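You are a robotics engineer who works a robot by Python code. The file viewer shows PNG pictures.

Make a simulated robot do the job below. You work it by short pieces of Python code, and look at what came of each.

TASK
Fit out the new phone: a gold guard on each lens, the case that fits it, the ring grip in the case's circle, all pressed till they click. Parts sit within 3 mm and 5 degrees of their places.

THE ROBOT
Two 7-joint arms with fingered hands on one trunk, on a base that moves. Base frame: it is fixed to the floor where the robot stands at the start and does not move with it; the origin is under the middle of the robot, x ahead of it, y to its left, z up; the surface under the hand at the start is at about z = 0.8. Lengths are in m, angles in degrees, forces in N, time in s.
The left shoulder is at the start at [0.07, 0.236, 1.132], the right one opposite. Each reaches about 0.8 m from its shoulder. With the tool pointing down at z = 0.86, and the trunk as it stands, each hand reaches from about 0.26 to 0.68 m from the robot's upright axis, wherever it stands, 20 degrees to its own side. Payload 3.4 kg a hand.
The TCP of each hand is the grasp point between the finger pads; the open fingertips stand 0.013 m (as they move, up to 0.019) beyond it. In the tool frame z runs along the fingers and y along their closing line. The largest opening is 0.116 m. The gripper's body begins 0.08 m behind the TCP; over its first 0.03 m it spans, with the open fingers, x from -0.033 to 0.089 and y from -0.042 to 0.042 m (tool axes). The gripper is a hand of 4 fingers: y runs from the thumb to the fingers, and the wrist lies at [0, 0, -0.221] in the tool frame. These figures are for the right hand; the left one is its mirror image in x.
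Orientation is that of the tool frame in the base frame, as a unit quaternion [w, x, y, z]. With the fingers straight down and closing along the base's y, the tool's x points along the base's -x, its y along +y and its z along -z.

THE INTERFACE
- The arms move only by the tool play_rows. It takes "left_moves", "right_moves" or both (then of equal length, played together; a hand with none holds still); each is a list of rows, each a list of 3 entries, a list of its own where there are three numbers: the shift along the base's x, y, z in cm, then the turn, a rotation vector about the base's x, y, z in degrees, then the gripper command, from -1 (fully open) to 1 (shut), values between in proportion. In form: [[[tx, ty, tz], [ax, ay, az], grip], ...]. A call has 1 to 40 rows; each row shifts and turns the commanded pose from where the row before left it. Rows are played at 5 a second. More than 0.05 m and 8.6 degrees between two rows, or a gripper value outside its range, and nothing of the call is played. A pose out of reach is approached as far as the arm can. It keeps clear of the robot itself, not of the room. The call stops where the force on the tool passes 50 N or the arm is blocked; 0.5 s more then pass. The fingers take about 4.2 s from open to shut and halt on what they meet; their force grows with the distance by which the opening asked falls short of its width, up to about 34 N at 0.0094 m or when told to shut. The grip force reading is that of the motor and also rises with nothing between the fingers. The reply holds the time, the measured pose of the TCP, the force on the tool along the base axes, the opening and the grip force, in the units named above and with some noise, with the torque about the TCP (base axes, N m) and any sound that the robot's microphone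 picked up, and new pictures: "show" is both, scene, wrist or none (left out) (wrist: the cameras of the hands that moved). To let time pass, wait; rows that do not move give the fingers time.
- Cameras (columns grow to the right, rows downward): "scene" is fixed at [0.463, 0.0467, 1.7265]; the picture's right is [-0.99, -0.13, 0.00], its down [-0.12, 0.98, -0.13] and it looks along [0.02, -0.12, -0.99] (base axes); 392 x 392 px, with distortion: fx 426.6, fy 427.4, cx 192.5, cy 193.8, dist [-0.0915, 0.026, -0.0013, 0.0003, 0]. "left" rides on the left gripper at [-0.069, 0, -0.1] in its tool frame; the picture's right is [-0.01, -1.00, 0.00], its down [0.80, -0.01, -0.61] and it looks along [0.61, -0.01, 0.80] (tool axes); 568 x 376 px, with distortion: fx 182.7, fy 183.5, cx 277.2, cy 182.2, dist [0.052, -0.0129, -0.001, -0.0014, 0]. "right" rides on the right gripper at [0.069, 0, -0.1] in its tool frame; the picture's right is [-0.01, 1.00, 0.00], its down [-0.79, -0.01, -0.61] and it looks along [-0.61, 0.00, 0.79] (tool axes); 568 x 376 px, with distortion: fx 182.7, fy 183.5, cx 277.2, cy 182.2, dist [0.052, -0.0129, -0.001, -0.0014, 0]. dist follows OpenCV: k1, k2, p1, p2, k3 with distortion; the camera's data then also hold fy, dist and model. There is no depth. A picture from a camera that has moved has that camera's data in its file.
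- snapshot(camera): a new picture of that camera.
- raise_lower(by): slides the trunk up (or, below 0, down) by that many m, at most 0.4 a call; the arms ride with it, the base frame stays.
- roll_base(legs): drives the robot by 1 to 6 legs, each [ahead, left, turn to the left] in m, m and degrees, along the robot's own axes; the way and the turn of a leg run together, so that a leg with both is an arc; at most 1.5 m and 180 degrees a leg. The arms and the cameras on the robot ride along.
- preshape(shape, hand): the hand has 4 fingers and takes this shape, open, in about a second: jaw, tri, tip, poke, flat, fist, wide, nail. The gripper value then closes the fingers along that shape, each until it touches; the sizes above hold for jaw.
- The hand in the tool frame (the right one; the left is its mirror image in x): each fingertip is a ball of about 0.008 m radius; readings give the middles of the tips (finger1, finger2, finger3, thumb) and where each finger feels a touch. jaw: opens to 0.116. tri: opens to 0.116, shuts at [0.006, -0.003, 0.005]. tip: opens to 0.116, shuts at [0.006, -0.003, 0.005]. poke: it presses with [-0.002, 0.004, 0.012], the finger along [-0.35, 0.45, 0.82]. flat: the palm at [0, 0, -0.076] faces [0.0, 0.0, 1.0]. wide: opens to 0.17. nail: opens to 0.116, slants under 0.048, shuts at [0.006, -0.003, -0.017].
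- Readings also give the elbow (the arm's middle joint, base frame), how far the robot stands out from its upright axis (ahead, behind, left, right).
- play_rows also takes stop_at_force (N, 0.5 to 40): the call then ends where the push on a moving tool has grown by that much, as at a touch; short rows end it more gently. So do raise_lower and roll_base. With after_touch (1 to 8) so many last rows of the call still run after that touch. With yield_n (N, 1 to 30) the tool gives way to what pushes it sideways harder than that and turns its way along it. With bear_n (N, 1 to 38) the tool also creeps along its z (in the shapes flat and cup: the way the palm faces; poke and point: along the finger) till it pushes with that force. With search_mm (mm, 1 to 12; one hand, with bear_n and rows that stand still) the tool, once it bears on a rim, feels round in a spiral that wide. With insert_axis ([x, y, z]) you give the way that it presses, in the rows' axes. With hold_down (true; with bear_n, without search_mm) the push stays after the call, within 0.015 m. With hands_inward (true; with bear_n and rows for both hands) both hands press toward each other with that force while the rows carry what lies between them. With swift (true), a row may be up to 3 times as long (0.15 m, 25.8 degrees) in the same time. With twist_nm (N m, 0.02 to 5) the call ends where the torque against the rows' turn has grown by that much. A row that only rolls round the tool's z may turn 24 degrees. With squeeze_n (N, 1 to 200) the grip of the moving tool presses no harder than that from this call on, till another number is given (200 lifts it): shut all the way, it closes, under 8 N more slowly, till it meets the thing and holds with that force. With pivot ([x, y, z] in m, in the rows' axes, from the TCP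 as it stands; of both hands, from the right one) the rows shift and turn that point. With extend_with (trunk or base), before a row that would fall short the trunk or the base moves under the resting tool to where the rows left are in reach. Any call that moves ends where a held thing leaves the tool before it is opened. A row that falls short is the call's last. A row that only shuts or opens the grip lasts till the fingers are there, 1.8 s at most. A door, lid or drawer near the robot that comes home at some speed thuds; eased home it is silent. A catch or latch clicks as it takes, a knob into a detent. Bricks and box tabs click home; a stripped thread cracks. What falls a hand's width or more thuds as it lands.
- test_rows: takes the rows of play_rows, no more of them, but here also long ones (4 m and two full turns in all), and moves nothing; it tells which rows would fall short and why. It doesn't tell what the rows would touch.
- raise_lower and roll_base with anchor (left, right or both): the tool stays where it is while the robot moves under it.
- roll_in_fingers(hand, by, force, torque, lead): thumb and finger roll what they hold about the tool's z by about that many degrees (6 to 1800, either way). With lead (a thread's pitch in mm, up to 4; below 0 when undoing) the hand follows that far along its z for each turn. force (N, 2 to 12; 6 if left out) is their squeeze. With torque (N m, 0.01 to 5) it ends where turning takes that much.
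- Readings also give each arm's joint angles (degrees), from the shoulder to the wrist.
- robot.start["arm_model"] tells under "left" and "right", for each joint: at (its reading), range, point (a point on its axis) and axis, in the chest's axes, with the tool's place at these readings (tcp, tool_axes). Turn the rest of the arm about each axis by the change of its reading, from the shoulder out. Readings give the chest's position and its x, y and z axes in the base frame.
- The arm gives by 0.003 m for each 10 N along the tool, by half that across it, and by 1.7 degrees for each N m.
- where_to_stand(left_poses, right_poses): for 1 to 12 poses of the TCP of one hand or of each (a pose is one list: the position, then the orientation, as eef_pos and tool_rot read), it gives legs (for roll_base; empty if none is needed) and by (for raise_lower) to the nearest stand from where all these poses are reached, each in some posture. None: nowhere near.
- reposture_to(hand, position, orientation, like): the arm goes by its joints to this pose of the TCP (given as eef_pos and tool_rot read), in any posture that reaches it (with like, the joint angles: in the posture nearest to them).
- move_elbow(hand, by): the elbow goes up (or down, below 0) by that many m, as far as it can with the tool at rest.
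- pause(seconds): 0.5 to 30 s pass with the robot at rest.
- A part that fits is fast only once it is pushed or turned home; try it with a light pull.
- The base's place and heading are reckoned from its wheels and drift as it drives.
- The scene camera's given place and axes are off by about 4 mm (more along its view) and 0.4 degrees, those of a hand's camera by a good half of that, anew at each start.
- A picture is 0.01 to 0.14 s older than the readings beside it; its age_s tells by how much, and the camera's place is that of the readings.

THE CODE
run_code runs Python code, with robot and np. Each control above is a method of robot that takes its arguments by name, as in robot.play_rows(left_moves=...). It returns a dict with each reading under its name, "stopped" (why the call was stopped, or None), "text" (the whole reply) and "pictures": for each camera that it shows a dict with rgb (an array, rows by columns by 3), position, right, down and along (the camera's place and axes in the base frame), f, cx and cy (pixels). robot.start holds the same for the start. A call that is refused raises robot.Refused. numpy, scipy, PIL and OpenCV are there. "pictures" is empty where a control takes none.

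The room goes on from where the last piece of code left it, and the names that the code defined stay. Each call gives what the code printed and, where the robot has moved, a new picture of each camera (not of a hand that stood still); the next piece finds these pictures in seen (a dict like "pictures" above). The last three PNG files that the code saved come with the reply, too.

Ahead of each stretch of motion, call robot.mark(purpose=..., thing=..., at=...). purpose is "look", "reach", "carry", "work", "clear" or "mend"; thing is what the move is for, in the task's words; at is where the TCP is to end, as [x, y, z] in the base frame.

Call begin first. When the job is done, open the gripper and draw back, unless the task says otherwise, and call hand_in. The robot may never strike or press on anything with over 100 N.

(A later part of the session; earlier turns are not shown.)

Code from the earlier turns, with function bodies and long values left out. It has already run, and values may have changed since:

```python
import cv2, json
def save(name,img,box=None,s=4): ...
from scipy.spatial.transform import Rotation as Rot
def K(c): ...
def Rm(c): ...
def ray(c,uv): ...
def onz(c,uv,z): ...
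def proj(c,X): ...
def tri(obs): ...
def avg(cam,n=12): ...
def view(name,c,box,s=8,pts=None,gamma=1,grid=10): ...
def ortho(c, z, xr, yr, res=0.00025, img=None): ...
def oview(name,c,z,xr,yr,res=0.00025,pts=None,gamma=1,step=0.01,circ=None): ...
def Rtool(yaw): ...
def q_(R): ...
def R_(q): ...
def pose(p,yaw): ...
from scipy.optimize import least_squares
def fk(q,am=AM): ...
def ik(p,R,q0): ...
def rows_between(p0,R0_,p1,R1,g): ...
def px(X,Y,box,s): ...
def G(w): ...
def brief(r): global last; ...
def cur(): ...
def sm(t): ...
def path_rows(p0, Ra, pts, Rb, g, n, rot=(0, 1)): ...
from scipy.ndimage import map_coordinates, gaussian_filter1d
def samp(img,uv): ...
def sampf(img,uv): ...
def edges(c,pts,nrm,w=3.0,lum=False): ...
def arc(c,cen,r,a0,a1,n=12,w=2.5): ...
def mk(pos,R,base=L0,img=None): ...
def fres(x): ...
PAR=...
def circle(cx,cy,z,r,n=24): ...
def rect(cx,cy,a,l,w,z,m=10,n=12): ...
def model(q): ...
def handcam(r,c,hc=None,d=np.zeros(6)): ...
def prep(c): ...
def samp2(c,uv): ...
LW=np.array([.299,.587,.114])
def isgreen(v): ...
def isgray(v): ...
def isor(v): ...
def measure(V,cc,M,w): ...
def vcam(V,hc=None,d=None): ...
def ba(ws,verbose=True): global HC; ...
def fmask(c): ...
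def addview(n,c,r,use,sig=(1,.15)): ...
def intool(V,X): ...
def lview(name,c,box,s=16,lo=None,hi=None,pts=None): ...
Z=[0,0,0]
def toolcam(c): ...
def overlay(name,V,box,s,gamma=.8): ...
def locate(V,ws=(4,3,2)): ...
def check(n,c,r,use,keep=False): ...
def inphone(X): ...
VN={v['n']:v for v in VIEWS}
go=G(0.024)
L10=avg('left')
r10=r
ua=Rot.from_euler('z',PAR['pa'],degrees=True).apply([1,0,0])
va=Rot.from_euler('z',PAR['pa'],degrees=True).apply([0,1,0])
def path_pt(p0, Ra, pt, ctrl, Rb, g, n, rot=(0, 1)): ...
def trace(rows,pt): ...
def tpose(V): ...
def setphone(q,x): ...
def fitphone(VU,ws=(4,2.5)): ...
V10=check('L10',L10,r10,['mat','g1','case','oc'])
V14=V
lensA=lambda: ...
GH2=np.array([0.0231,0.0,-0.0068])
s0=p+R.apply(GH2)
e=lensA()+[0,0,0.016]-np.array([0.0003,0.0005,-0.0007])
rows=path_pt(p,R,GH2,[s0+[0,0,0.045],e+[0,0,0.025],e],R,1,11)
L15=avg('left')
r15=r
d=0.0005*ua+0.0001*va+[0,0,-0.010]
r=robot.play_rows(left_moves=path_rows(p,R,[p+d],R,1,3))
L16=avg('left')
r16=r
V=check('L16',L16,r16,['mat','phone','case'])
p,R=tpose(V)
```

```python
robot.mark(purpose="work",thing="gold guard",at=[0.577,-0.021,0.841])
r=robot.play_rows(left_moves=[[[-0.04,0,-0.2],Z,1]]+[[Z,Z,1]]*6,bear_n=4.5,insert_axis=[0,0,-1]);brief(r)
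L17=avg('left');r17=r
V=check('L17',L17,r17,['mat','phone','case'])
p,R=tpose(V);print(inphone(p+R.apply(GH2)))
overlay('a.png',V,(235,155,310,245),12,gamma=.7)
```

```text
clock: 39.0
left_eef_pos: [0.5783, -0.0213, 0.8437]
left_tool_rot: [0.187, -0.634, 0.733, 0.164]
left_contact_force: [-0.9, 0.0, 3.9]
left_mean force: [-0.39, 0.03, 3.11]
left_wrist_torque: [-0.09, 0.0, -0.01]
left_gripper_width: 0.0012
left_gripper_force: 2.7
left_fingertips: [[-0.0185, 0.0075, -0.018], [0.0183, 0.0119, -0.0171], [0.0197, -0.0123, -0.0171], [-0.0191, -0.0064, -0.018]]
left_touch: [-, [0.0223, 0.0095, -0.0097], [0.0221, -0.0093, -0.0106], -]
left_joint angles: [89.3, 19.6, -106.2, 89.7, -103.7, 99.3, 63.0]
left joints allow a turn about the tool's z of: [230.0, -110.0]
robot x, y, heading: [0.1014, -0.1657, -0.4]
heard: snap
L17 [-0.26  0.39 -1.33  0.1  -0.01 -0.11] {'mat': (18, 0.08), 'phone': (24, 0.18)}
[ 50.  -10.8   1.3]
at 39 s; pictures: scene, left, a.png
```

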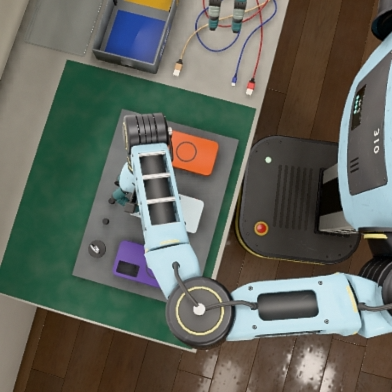

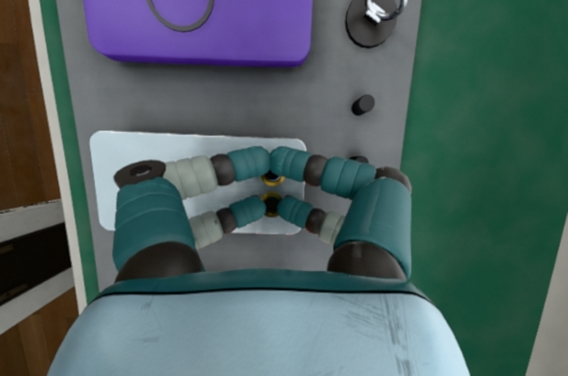

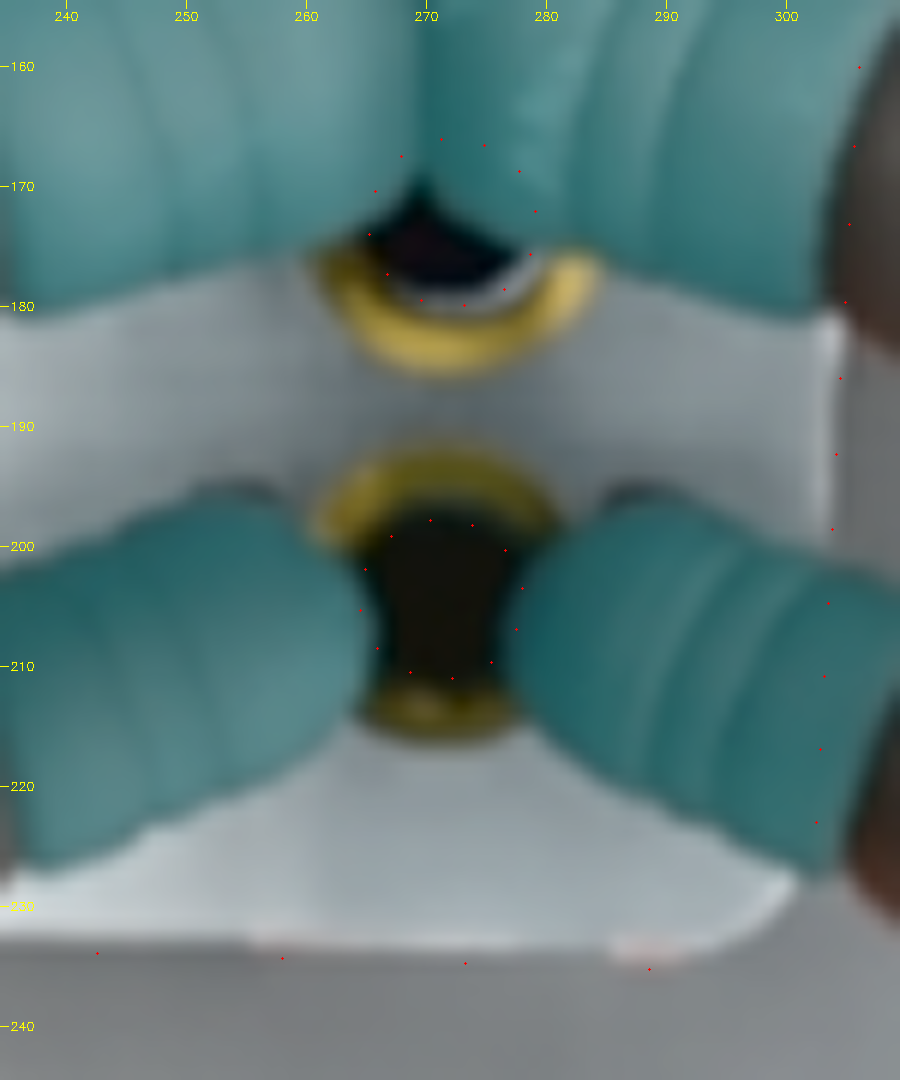

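```python
r=robot.play_rows(left_moves=[[Z,Z,1]]*4,bear_n=9,insert_axis=[0,0,-1]);brief(r)
L18=avg('left');r18=r
V=check('L18',L18,r18,['mat','phone','case'])
p,R=tpose(V);print(inphone(p+R.apply(GH2)))
overlay('a.png',V,(235,155,310,245),12,gamma=.7)
robot.mark(purpose="clear",thing="gold guard",at=[0.578,-0.021,0.856])
r=robot.play_rows(left_moves=[[[0,0,0.2],Z,1],[Z,Z,go],[[0,0,0.5],Z,go],[[0,0,0.9],Z,go]]);brief(r)
L19=avg('left');r19=r
V=check('L19',L19,r19,['mat','phone','case'])
overlay('b.png',V,(235,150,310,240),12,gamma=.8)
lview('c.png',L19,(250,153,295,220))
```

```text
clock: 40.2
left_eef_pos: [0.5782, -0.0218, 0.8415]
left_tool_rot: [0.186, -0.634, 0.733, 0.162]
left_contact_force: [0.2, 1.3, 9.0]
left_mean force: [-0.09, 1.94, 7.21]
left_wrist_torque: [-0.2, 0.05, -0.03]
left_gripper_width: 0.0019
left_gripper_force: 3.2
left_fingertips: [[-0.0185, 0.0075, -0.018], [0.0186, 0.012, -0.0179], [0.0192, -0.011, -0.0183], [-0.0191, -0.0064, -0.018]]
left_touch: [-, [0.0221, 0.0081, -0.0099], [0.0216, -0.0093, -0.0098], -]
left_joint angles: [89.2, 19.6, -106.1, 89.6, -103.8, 99.1, 63.0]
left joints allow a turn about the tool's z of: [230.0, -110.0]
robot x, y, heading: [0.1014, -0.1656, -0.3]
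L18 [ 0.01  0.99  0.31  0.18  0.02 -0.04] {'mat': (18, 0.09), 'phone': (23, 0.19)}
[ 50.2 -10.6   0.8]
clock: 42.0
left_eef_pos: [0.5781, -0.021, 0.8564]
left_tool_rot: [0.187, -0.634, 0.732, 0.164]
left_contact_force: [0.4, 0.0, -0.5]
left_wrist_torque: [0.01, -0.03, -0.01]
left_gripper_width: 0.0228
left_gripper_force: 0.1
left_fingertips: [[-0.0195, 0.0199, -0.0174], [0.019, 0.0199, -0.0172], [0.0196, -0.0204, -0.0167], [-0.0191, -0.0198, -0.0178]]
left_joint angles: [90.5, 20.0, -105.3, 90.7, -102.8, 100.7, 63.0]
left joints allow a turn about the tool's z of: [230.0, -110.0]
robot x, y, heading: [0.1014, -0.1657, -0.4]
L19 [-0.19  0.49 -1.28 -0.03 -0.08 -0.08] {'mat': (13, 0.09), 'phone': (19, 0.2)}
at 42 s; pictures: scene, left, a.png, b.png, c.png
```

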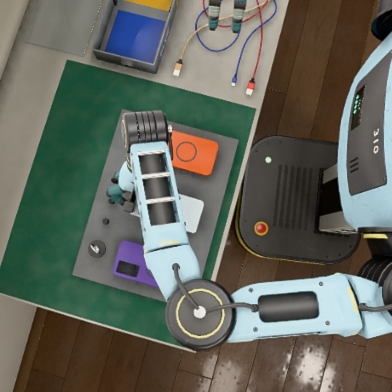

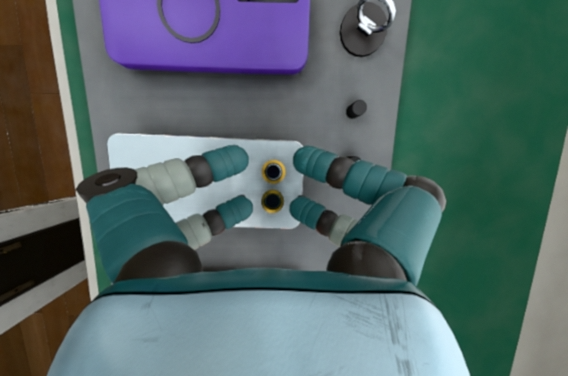

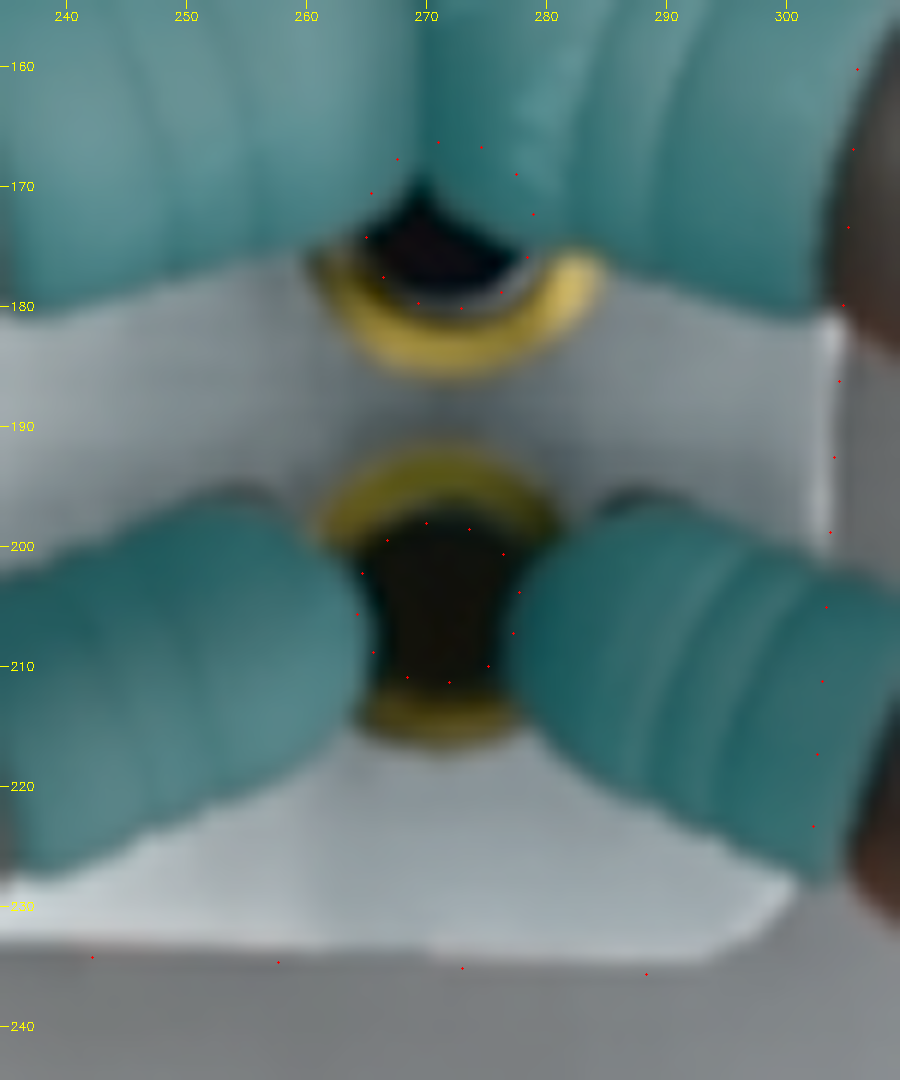

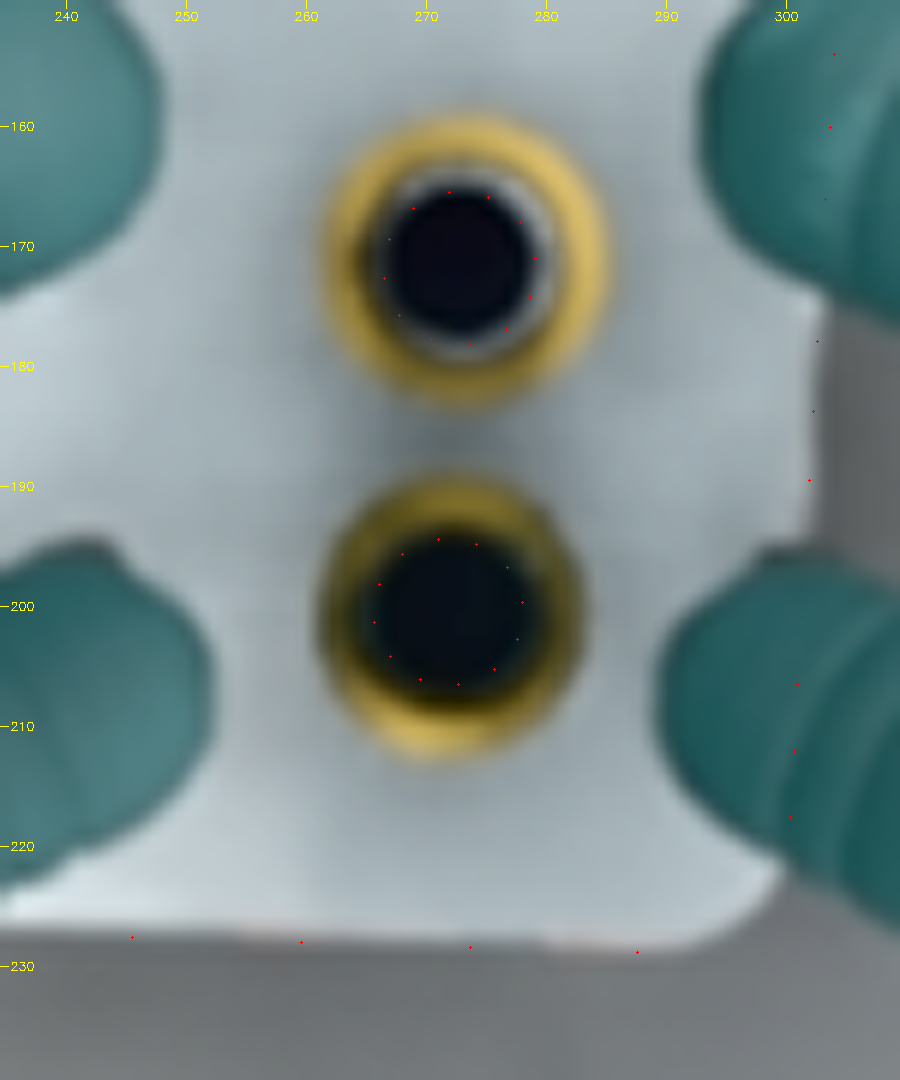

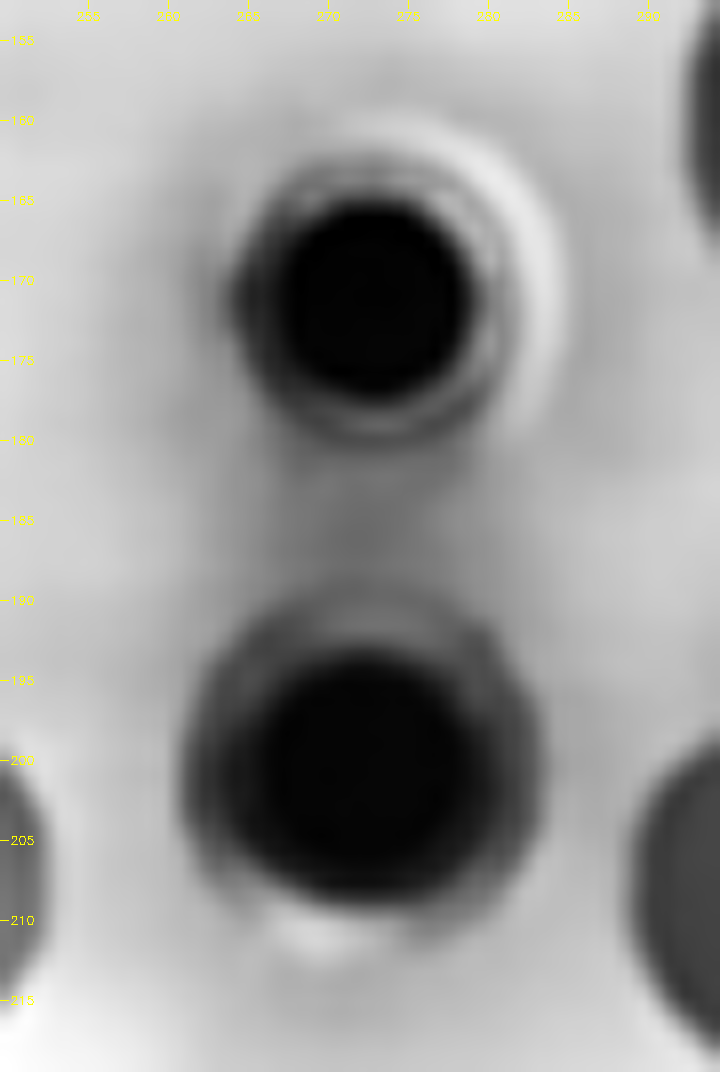

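```python
V19=V
Rcs=Rtool(PAR['oa'])
cc_=np.array([PAR['ox'],PAR['oy'],PAR['oz']])/1000
tgt=cc_+[0,0,0.045]
robot.mark(purpose="reach",thing="orange case",at=cc_.tolist())
p,R=cur()
rows=path_rows(p,R,[p+[0,-0.01,0.075],tgt+[0,0.01,0.06],tgt],Rcs,(go,-1),17)
print(robot.test_rows(left_moves=rows)['text'])
r=robot.play_rows(left_moves=rows);brief(r)
r=robot.preshape(shape='jaw',hand='left');brief(r)
L20=avg('left');r20=r;S5=avg('scene');R4=avg('right')
V=check('L20',L20,r20,['mat','case'],keep=True)
print(intool(V,cc_))
overlay('a.png',V,(0,0,568,376),2)
view('b.png',L20,(20,110,140,200),9)
view('c.png',R4,(405,125,460,170),16)
```

```text
every row is in reach
left fingertips at the last pose, as now bent (base frame): [[0.535, -0.137, 0.885], [0.497, -0.131, 0.885], [0.492, -0.171, 0.885], [0.529, -0.176, 0.885]]
clock: 45.9
left_eef_pos: [0.5134, -0.153, 0.8667]
left_tool_rot: [0.001, 0.072, 0.997, -0.001]
left_contact_force: [0.2, -0.4, -0.3]
left_wrist_torque: [-0.01, -0.01, 0.02]
left_gripper_width: 0.1154
left_gripper_force: 0.0
left_fingertips: [[-0.0191, 0.0664, 0.0049], [0.0186, 0.0657, 0.0049], [0.0191, -0.0665, 0.0036], [-0.0195, -0.0662, 0.0048]]
left_joint angles: [87.6, 20.3, -95.3, 101.2, -93.7, 84.2, -16.9]
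left joints allow a turn about the tool's z of: [150.0, -190.0]
robot x, y, heading: [0.1014, -0.1657, -0.4]
clock: 46.8
left_eef_pos: [0.5134, -0.1529, 0.8667]
left_tool_rot: [0.002, 0.07, 0.998, -0.001]
left_contact_force: [1.0, 0.7, -0.6]
left_wrist_torque: [-0.01, 0.0, 0.0]
left_gripper_width: 0.1154
left_gripper_force: 0.1
left_fingertips: [[-0.0191, 0.0664, 0.0049], [0.0186, 0.0657, 0.0049], [0.0191, -0.0665, 0.0036], [-0.0195, -0.0662, 0.0048]]
left_joint angles: [87.6, 20.3, -95.3, 101.2, -93.7, 84.2, -16.9]
robot x, y, heading: [0.1014, -0.1657, -0.4]
L20 [-0.42 -0.88  1.11 -0.08  0.07 -0.16] {'mat': (31, 0.09), 'case': (48, 0.1)}
[-0.00061923  0.00091806  0.04459798]
at 47 s; pictures: scene, left, a.png, b.png, c.png
```

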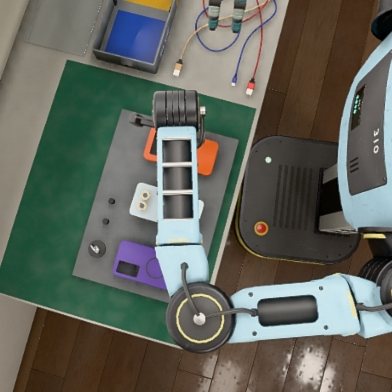

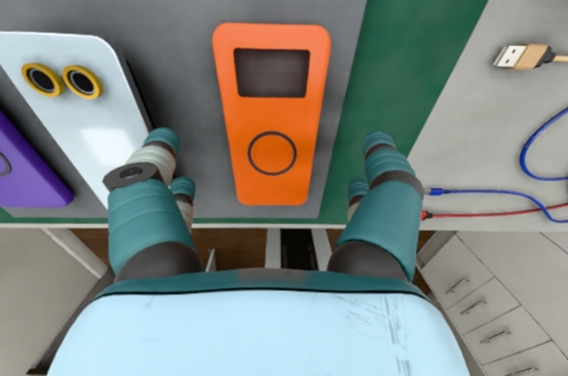

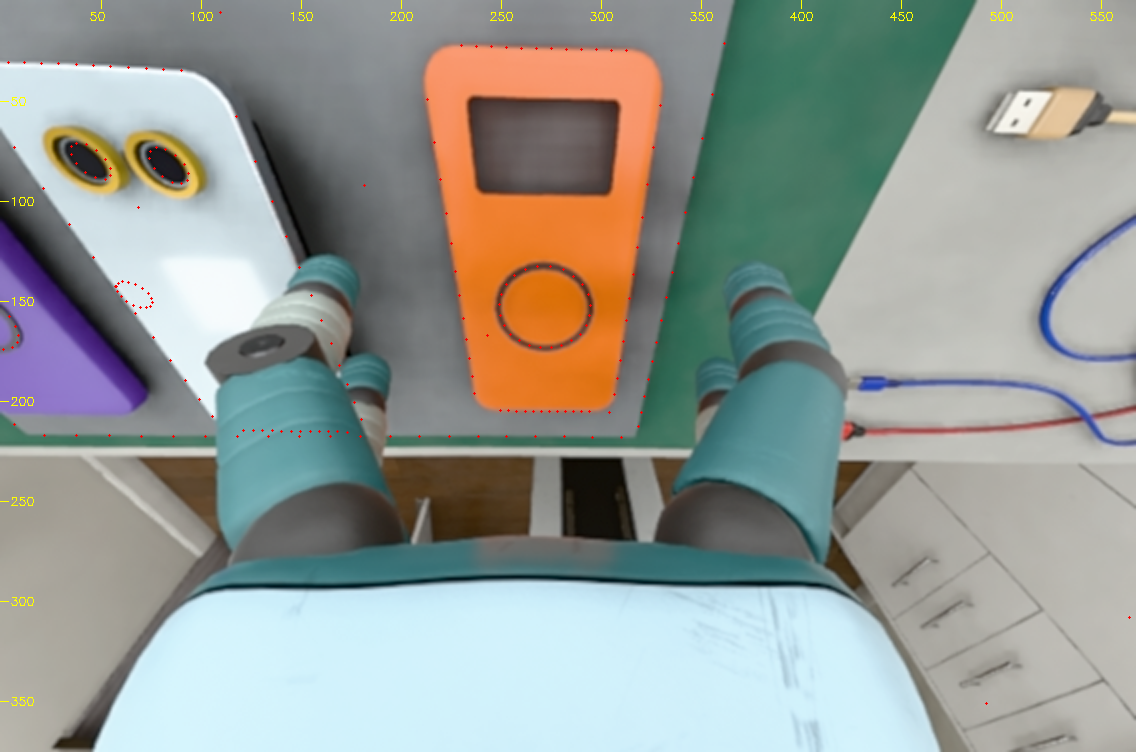

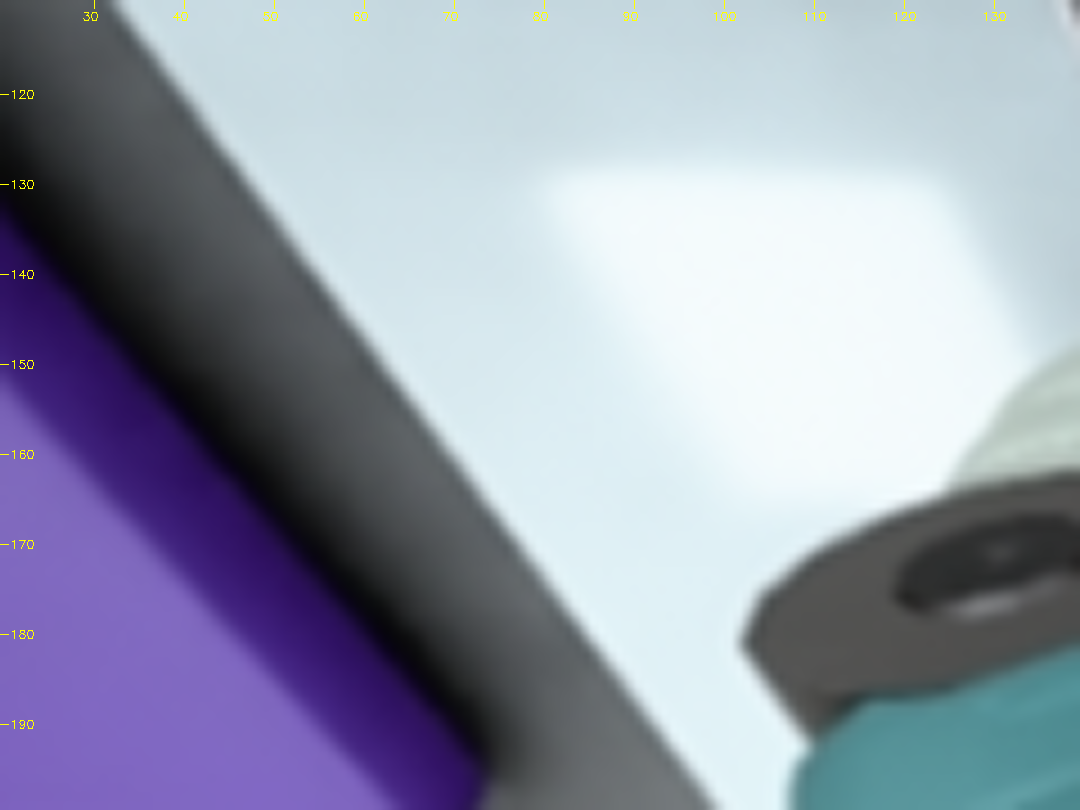

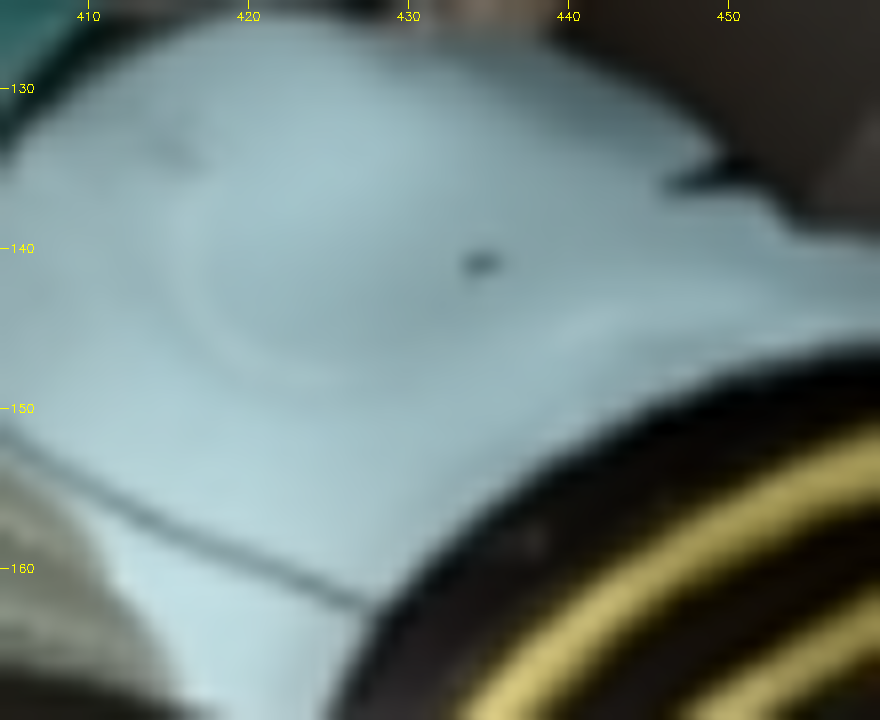

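```python
V20=V;cc=vcam(V)
def incase(X): return Rot.from_euler('z',PAR['oa'],degrees=True).inv().apply(np.array(X)*1000-[PAR['ox'],PAR['oy'],PAR['oz']]).round(1)
print('window',incase(onz(cc,[(233.5,48),(310,50),(305.5,97.3),(238.3,96.5)],PAR['oz']/1000)))
print('circle',incase(np.array([PAR['ocx'],PAR['ocy'],PAR['oz']])/1000))
c3=vcam(VN['L3'])
for dz in (9,10,11,12,13):print(dz,incase(onz(c3,(275,223.3),(PAR['oz']-dz)/1000)))
pts=np.concatenate([proj(cc,circle(PAR[k+'x'],PAR[k+'y'],PAR['pz']+h,9.2,40)[0]) for k in 'ab' for h in (0,4.5)])
view('a.png',L20,(15,52,110,108),12,pts=pts)
view('b.png',L20,(15,52,110,108),12)
fitphone([(V20,['phone']),(V19,['phone'])])
```

```text
window [[ 63.9  24.5   0. ]
 [ 63.9 -25.    0. ]
 [ 36.  -25.4   0. ]
 [ 35.6  24.9   0. ]]
circle [-12.2   0.    0. ]
9 [77.6  7.3 -9. ]
10 [ 76.5   7.2 -10. ]
11 [ 75.3   7.2 -11. ]
12 [ 74.1   7.2 -12. ]
13 [ 72.9   7.2 -13. ]
phone [527.   -25.01  -9.54] [('phone', 24, 0.11), ('phone', 19, 0.3)]
at 47 s; pictures: a.png, b.png
```

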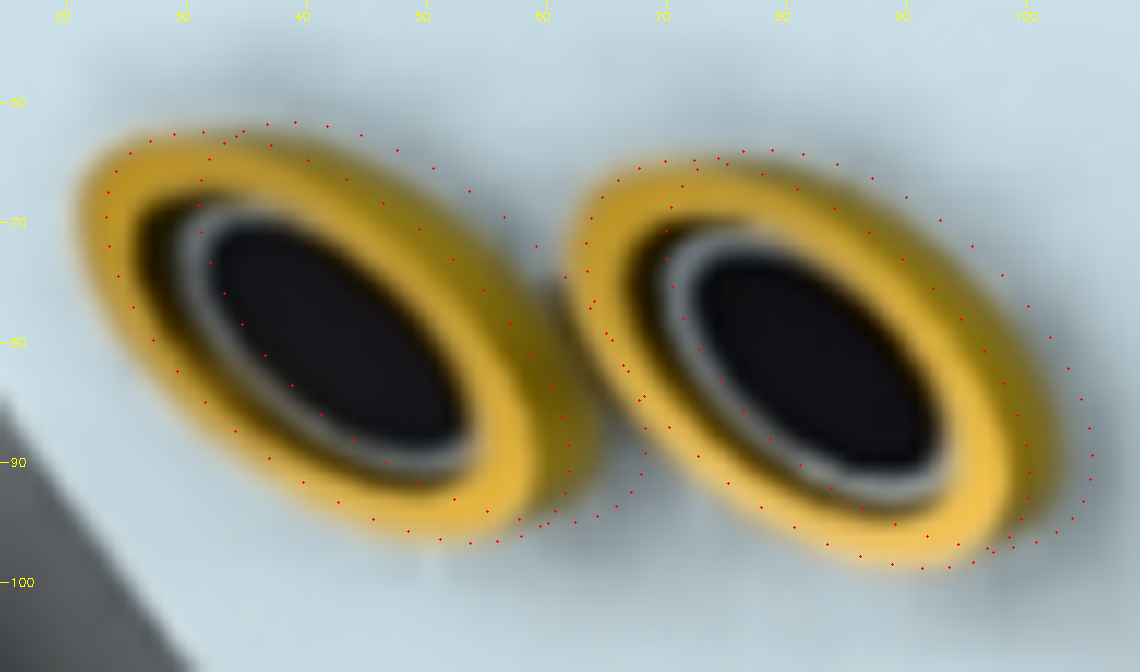

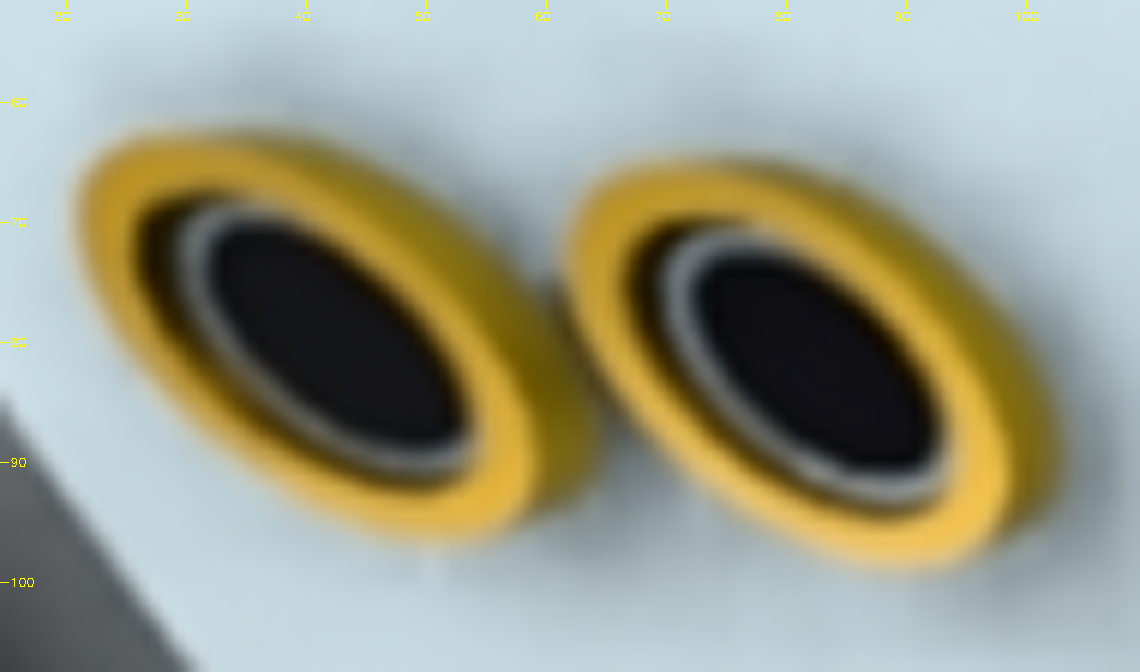

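```python
pt,Rt_=tpose(V20);p,R=cur()
d=cc_+[0,0,0.002]-pt
dR=Rcs*Rt_.inv();print(d,dR.as_rotvec(degrees=True))
r=robot.play_rows(left_moves=path_rows(p,R,[p+d],dR*R,(-1,G(0.088)),7),squeeze_n=12);brief(r)
L21=avg('left');r21=r
V=check('L21',L21,r21,['mat','case','phone']);V21=V
print(intool(V,cc_))
p,R=tpose(V);print(incase(p+R.apply(r['left_fingertips'])),(Rcs*R.inv()).as_rotvec(degrees=True))
overlay('a.png',V,(0,0,568,376),2)
```

```text
[ 0.00086147  0.00065382 -0.04259861] [ 0.21458548  0.15100936 -0.24339836]
clock: 48.8
left_eef_pos: [0.5145, -0.1525, 0.8244]
left_tool_rot: [0.0, 0.076, 0.997, 0.0]
left_contact_force: [0.7, 0.9, -0.4]
left_wrist_torque: [0.01, 0.01, 0.01]
left_gripper_width: 0.0861
left_gripper_force: 0.0
left_fingertips: [[-0.0183, 0.0505, 0.0051], [0.0191, 0.05, 0.0049], [0.019, -0.0503, 0.0054], [-0.0185, -0.0517, 0.0052]]
left_joint angles: [83.7, 19.5, -98.7, 98.9, -97.9, 80.3, -18.1]
left joints allow a turn about the tool's z of: [150.0, -190.0]
robot x, y, heading: [0.1014, -0.1657, -0.4]
L21 [-0.03 -0.25 -0.26 -0.24  0.01  0.04] {'mat': (20, 0.14), 'phone': (9, 0.23), 'case': (41, 0.11)}
[ 0.00056473 -0.00046592  0.00093233]
[[ 19.1  50.9  -4.4]
 [-18.3  50.5  -4.2]
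 [-18.7 -49.8  -4.3]
 [ 18.8 -51.3  -4. ]] [ 0.23940195 -0.01182787  0.25492687]
at 49 s; pictures: scene, left, a.png
```

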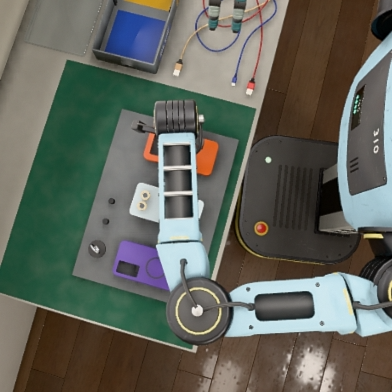

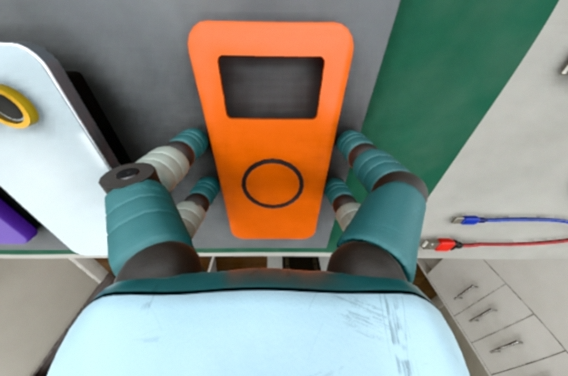

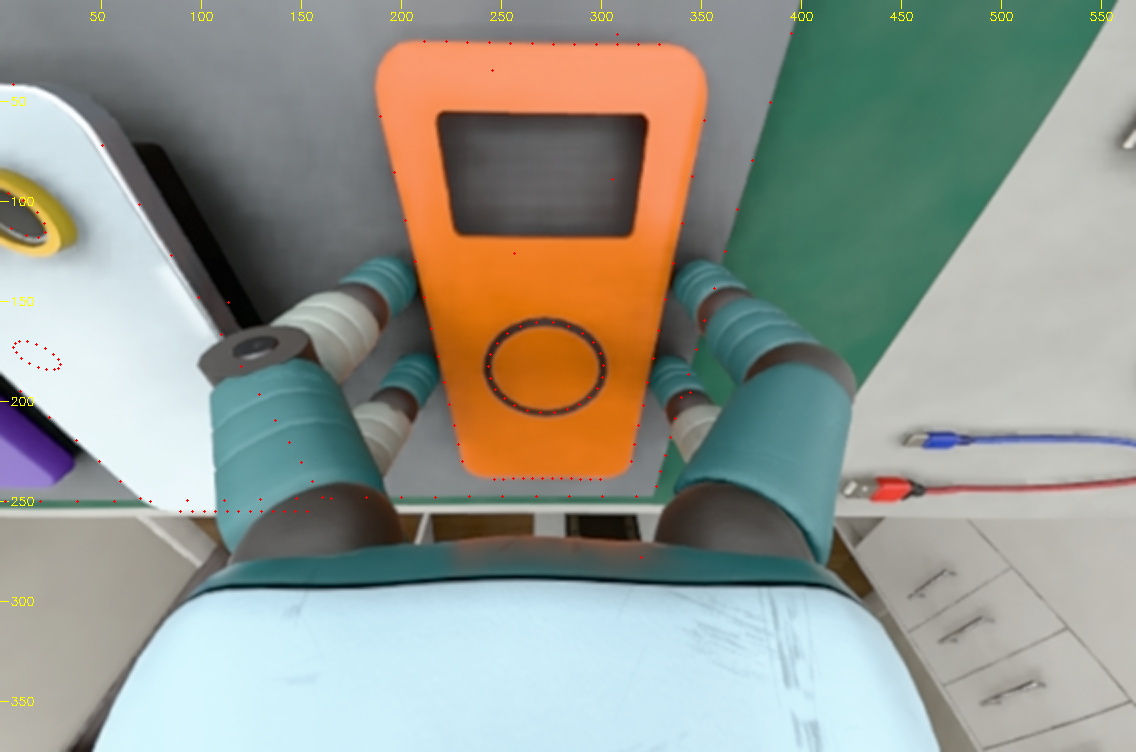

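```python
r=robot.play_rows(left_moves=[[Z,Z,1]]*2,squeeze_n=16);brief(r)
L22=avg('left');r22=r
```

```text
clock: 50.2
left_eef_pos: [0.5145, -0.1525, 0.8244]
left_tool_rot: [-0.001, 0.076, 0.997, 0.0]
left_contact_force: [0.8, -0.1, 0.0]
left_mean force: [0.06, 0.02, -0.13]
left_wrist_torque: [0.0, 0.03, -0.01]
left_gripper_width: 0.0686
left_gripper_force: 16.1
left_fingertips: [[-0.0193, 0.0435, 0.0053], [0.0183, 0.044, 0.0052], [0.0189, -0.0424, 0.0053], [-0.0193, -0.042, 0.0037]]
left_touch: [[-0.0186, 0.0384, 0.004], [0.019, 0.039, 0.0033], [0.0189, -0.0365, 0.0057], [-0.0195, -0.0374, 0.004]]
left_joint angles: [83.7, 19.5, -98.7, 98.9, -97.9, 80.3, -18.1]
left joints allow a turn about the tool's z of: [150.0, -190.0]
robot x, y, heading: [0.1014, -0.1657, -0.4]
at 50 s; pictures: scene, left
```

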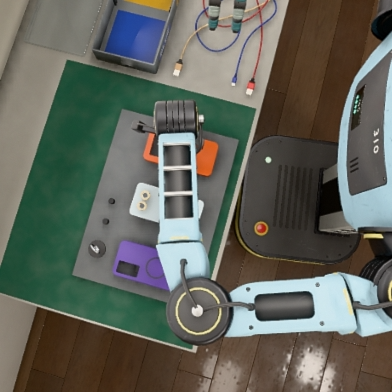

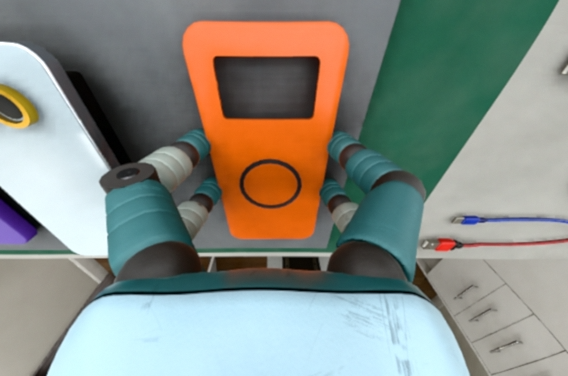

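```python
CM={'case':rect(0,0,0,PAR['ol'],PAR['ow'],0,m=14,n=16)}
WIN=rect(49.9,0,0,28.2,50.0,0,m=4,n=8);CIR=circle(-12.2,0,0,20.8,36)
def meas_generic(c,cc,X,Nn,kind,w,mask=None,up=(0,0,1)):
    uv=proj(cc,X);tg=proj(cc,X+np.cross(Nn,up)*1e-4)-uv;o=proj(cc,X+Nn*1e-4)-uv
    n=np.c_[tg[:,1],-tg[:,0]];n/=np.linalg.norm(n,axis=1,keepdims=True)+1e-12;n*=np.sign((n*o).sum(1))[:,None]
    t=np.arange(-w-4,w+4.01,0.1);v=samp2(c,uv[:,None]+n[:,None]*t[None,:,None]);L=v@LW
    if kind=='ridge': d=gaussian_filter1d(L,14,axis=1,order=2)*400
    elif kind=='abs': d=abs(gaussian_filter1d(L,5,axis=1,order=1))*10
    elif kind=='up': d=gaussian_filter1d(L,5,axis=1,order=1)*10
    elif kind=='down': d=-gaussian_filter1d(L,5,axis=1,order=1)*10
    d[:,:40]=-1;d[:,-40:]=-1;i=d.argmax(1);ok=(d.max(1)>6)&(i>40)&(i<len(t)-41)&(uv.min(1)>3)
    return np.where(ok)[0],(uv+n*t[i][:,None])[ok],n[ok]
def fitobj(c,cc,parts,p0,R0,ws=(6,3,2),sig=(5,5,1,1,1,5)):
    x=np.zeros(6)
    def T(x): return p0+x[:3]/1000,Rot.from_rotvec(x[3:],degrees=True)*R0
    for w in ws:
        p,R=T(x);ms=[meas_generic(c,cc,p+R.apply(X),R.apply(Nn),k,w,up=R.apply([0,0,1])) for (X,Nn),k in parts]
        def f(x,det=False):
            p,R=T(x);D=[((proj(cc,p+R.apply(P_[0][0][i])).reshape(-1,2)-uv)*n).sum(1) for P_,(i,uv,n) in zip(parts,ms) if len(i)]
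            if det: return [(len(e),round(float(np.median(abs(e))),2),round(float(np.median(e)),2)) for e in D]
            e=np.concatenate(D)/.5;return np.r_[np.sign(e)*np.sqrt(np.log1p(e*e)),x/np.array(sig)]
        x=least_squares(f,x).x
    print('fit',x.round(2),f(x,True));return T(x)
CP=[(CM['case'],'abs'),(WIN,'abs'),(CIR,'ridge')]
Rflip=Rot.from_quat([0,1,0,0])
a=fitobj(L21,toolcam(L21),CP,np.array([0.0005,0,0.0009]),Rflip)
pc,Rc=fitobj(L22,toolcam(L22),CP,np.array([0.0005,0,0.0009]),Rflip)
def phonepose(): return np.array([PAR['px'],PAR['py'],PAR['pz']])/1000,Rot.from_euler('z',PAR['pa'],degrees=True)
pp,Rph=phonepose()
Rtg=Rph*Rc.inv();tgt=pp+[0,0,0.020]-Rtg.apply(pc)-np.array([0,0,-0.0003]);print(tgt,(Rtg*Rflip.inv()).as_rotvec(degrees=True))
p,R=cur()
rows=path_rows(p,R,[p+[0,0,0.075],tgt+[0,-0.01,0.04],tgt],Rtg,1,13)
trace(rows,[np.array([0,0.05,0.014])])
```

```text
fit [ 0.07 -0.39  0.   -0.03  0.08 -0.32] [(64, 0.1, 0.1), (32, 0.5, -0.45), (36, 0.2, -0.2)]
fit [ 0.12  1.28 -0.25 -0.01 -0.08 -0.81] [(62, 0.12, 0.11), (32, 0.55, -0.54), (36, 0.2, -0.2)]
[ 0.52738655 -0.02637964  0.85683174] [-6.10601923e-03  8.47406957e-02 -1.03455812e+01]
[[8.1, -77.4, -17.9]]
[[8.1, -75.1, -7.0]]
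[[7.8, -69.4, 5.3]]
[[7.4, -59.4, 16.9]]
[[6.7, -45.1, 26.2]]
[[5.8, -27.6, 32.2]]
[[4.8, -8.8, 34.6]]
[[3.8, 9.3, 33.4]]
[[2.9, 24.7, 29.3]]
[[2.2, 36.2, 23.4]]
[[1.7, 43.6, 16.9]]
[[1.4, 47.3, 11.0]]
[[1.3, 48.7, 6.9]]
at 50 s; pictures: none, as the robot has not moved
```

```python
robot.mark(purpose="carry",thing="orange case",at=(tgt-[0,0,0.018]).tolist())
r=robot.play_rows(left_moves=rows);brief(r)
L23=avg('left');r23=r
def omask(c):
    m=fmask(c);v=c['f32'].reshape(-1,3);o=isor(v).reshape(m.shape).astype(np.uint8)
    return m|cv2.dilate(o,np.ones((9,9),np.uint8))
V=check('L23',L23,r23,['mat','vc']);V23=V
pc,Rc=fitobj(L23,toolcam(L23),CP,pc,Rc)
def caserel(V,pc,Rc):
    p,R=tpose(V);pp,Rph=phonepose()
    print('case in phone',inphone(p+R.apply(pc)),(Rph.inv()*R*Rc).as_rotvec(degrees=True).round(2))
caserel(V,pc,Rc)
overlay('a.png',V,(0,0,568,376),2)
cc=vcam(V)
def gpts(cc): return np.concatenate([proj(cc,circle(PAR[k+'x'],PAR[k+'y'],PAR['pz']+4.9,rr,32)[0]) for k in 'ab' for rr in (6.5,9.2)])
view('b.png',L23,(205,45,335,130),9,pts=gpts(cc))
R5=avg('right');view('c.png',R5,(390,60,540,200),7)
```

```text
clock: 53.4
left_eef_pos: [0.5259, -0.0261, 0.8585]
left_tool_rot: [0.001, 0.091, 0.996, -0.001]
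left_contact_force: [-0.3, -0.5, -0.3]
left_wrist_torque: [0.01, 0.01, 0.0]
left_gripper_width: 0.0685
left_gripper_force: 15.8
left_fingertips: [[-0.0193, 0.0435, 0.0053], [0.0183, 0.044, 0.0052], [0.0189, -0.0424, 0.0053], [-0.0193, -0.042, 0.0037]]
left_touch: [[-0.019, 0.0389, 0.0055], [0.0191, 0.0389, 0.0042], [0.0185, -0.037, 0.004], [-0.0191, -0.0369, 0.0035]]
left_joint angles: [87.5, 44.1, -97.1, 111.9, -95.2, 82.3, -32.0]
left joints allow a turn about the tool's z of: [140.0, -200.0]
robot x, y, heading: [0.1014, -0.1657, -0.4]
L23 [-1.11  0.69 -0.22 -0.09 -0.04  0.18] {'mat': (24, 0.08), 'vc': (14, 0.28)}
fit [ 1.77  0.   -4.68 -0.16 -3.03  0.07] [(51, 0.18, 0.13), (20, 0.18, 0.01), (36, 0.44, 0.23)]
case in phone [-4.5  0.6 26.4] [-0.06 -3.29  0.02]
at 53 s; pictures: scene, left, a.png, b.png, c.png
```

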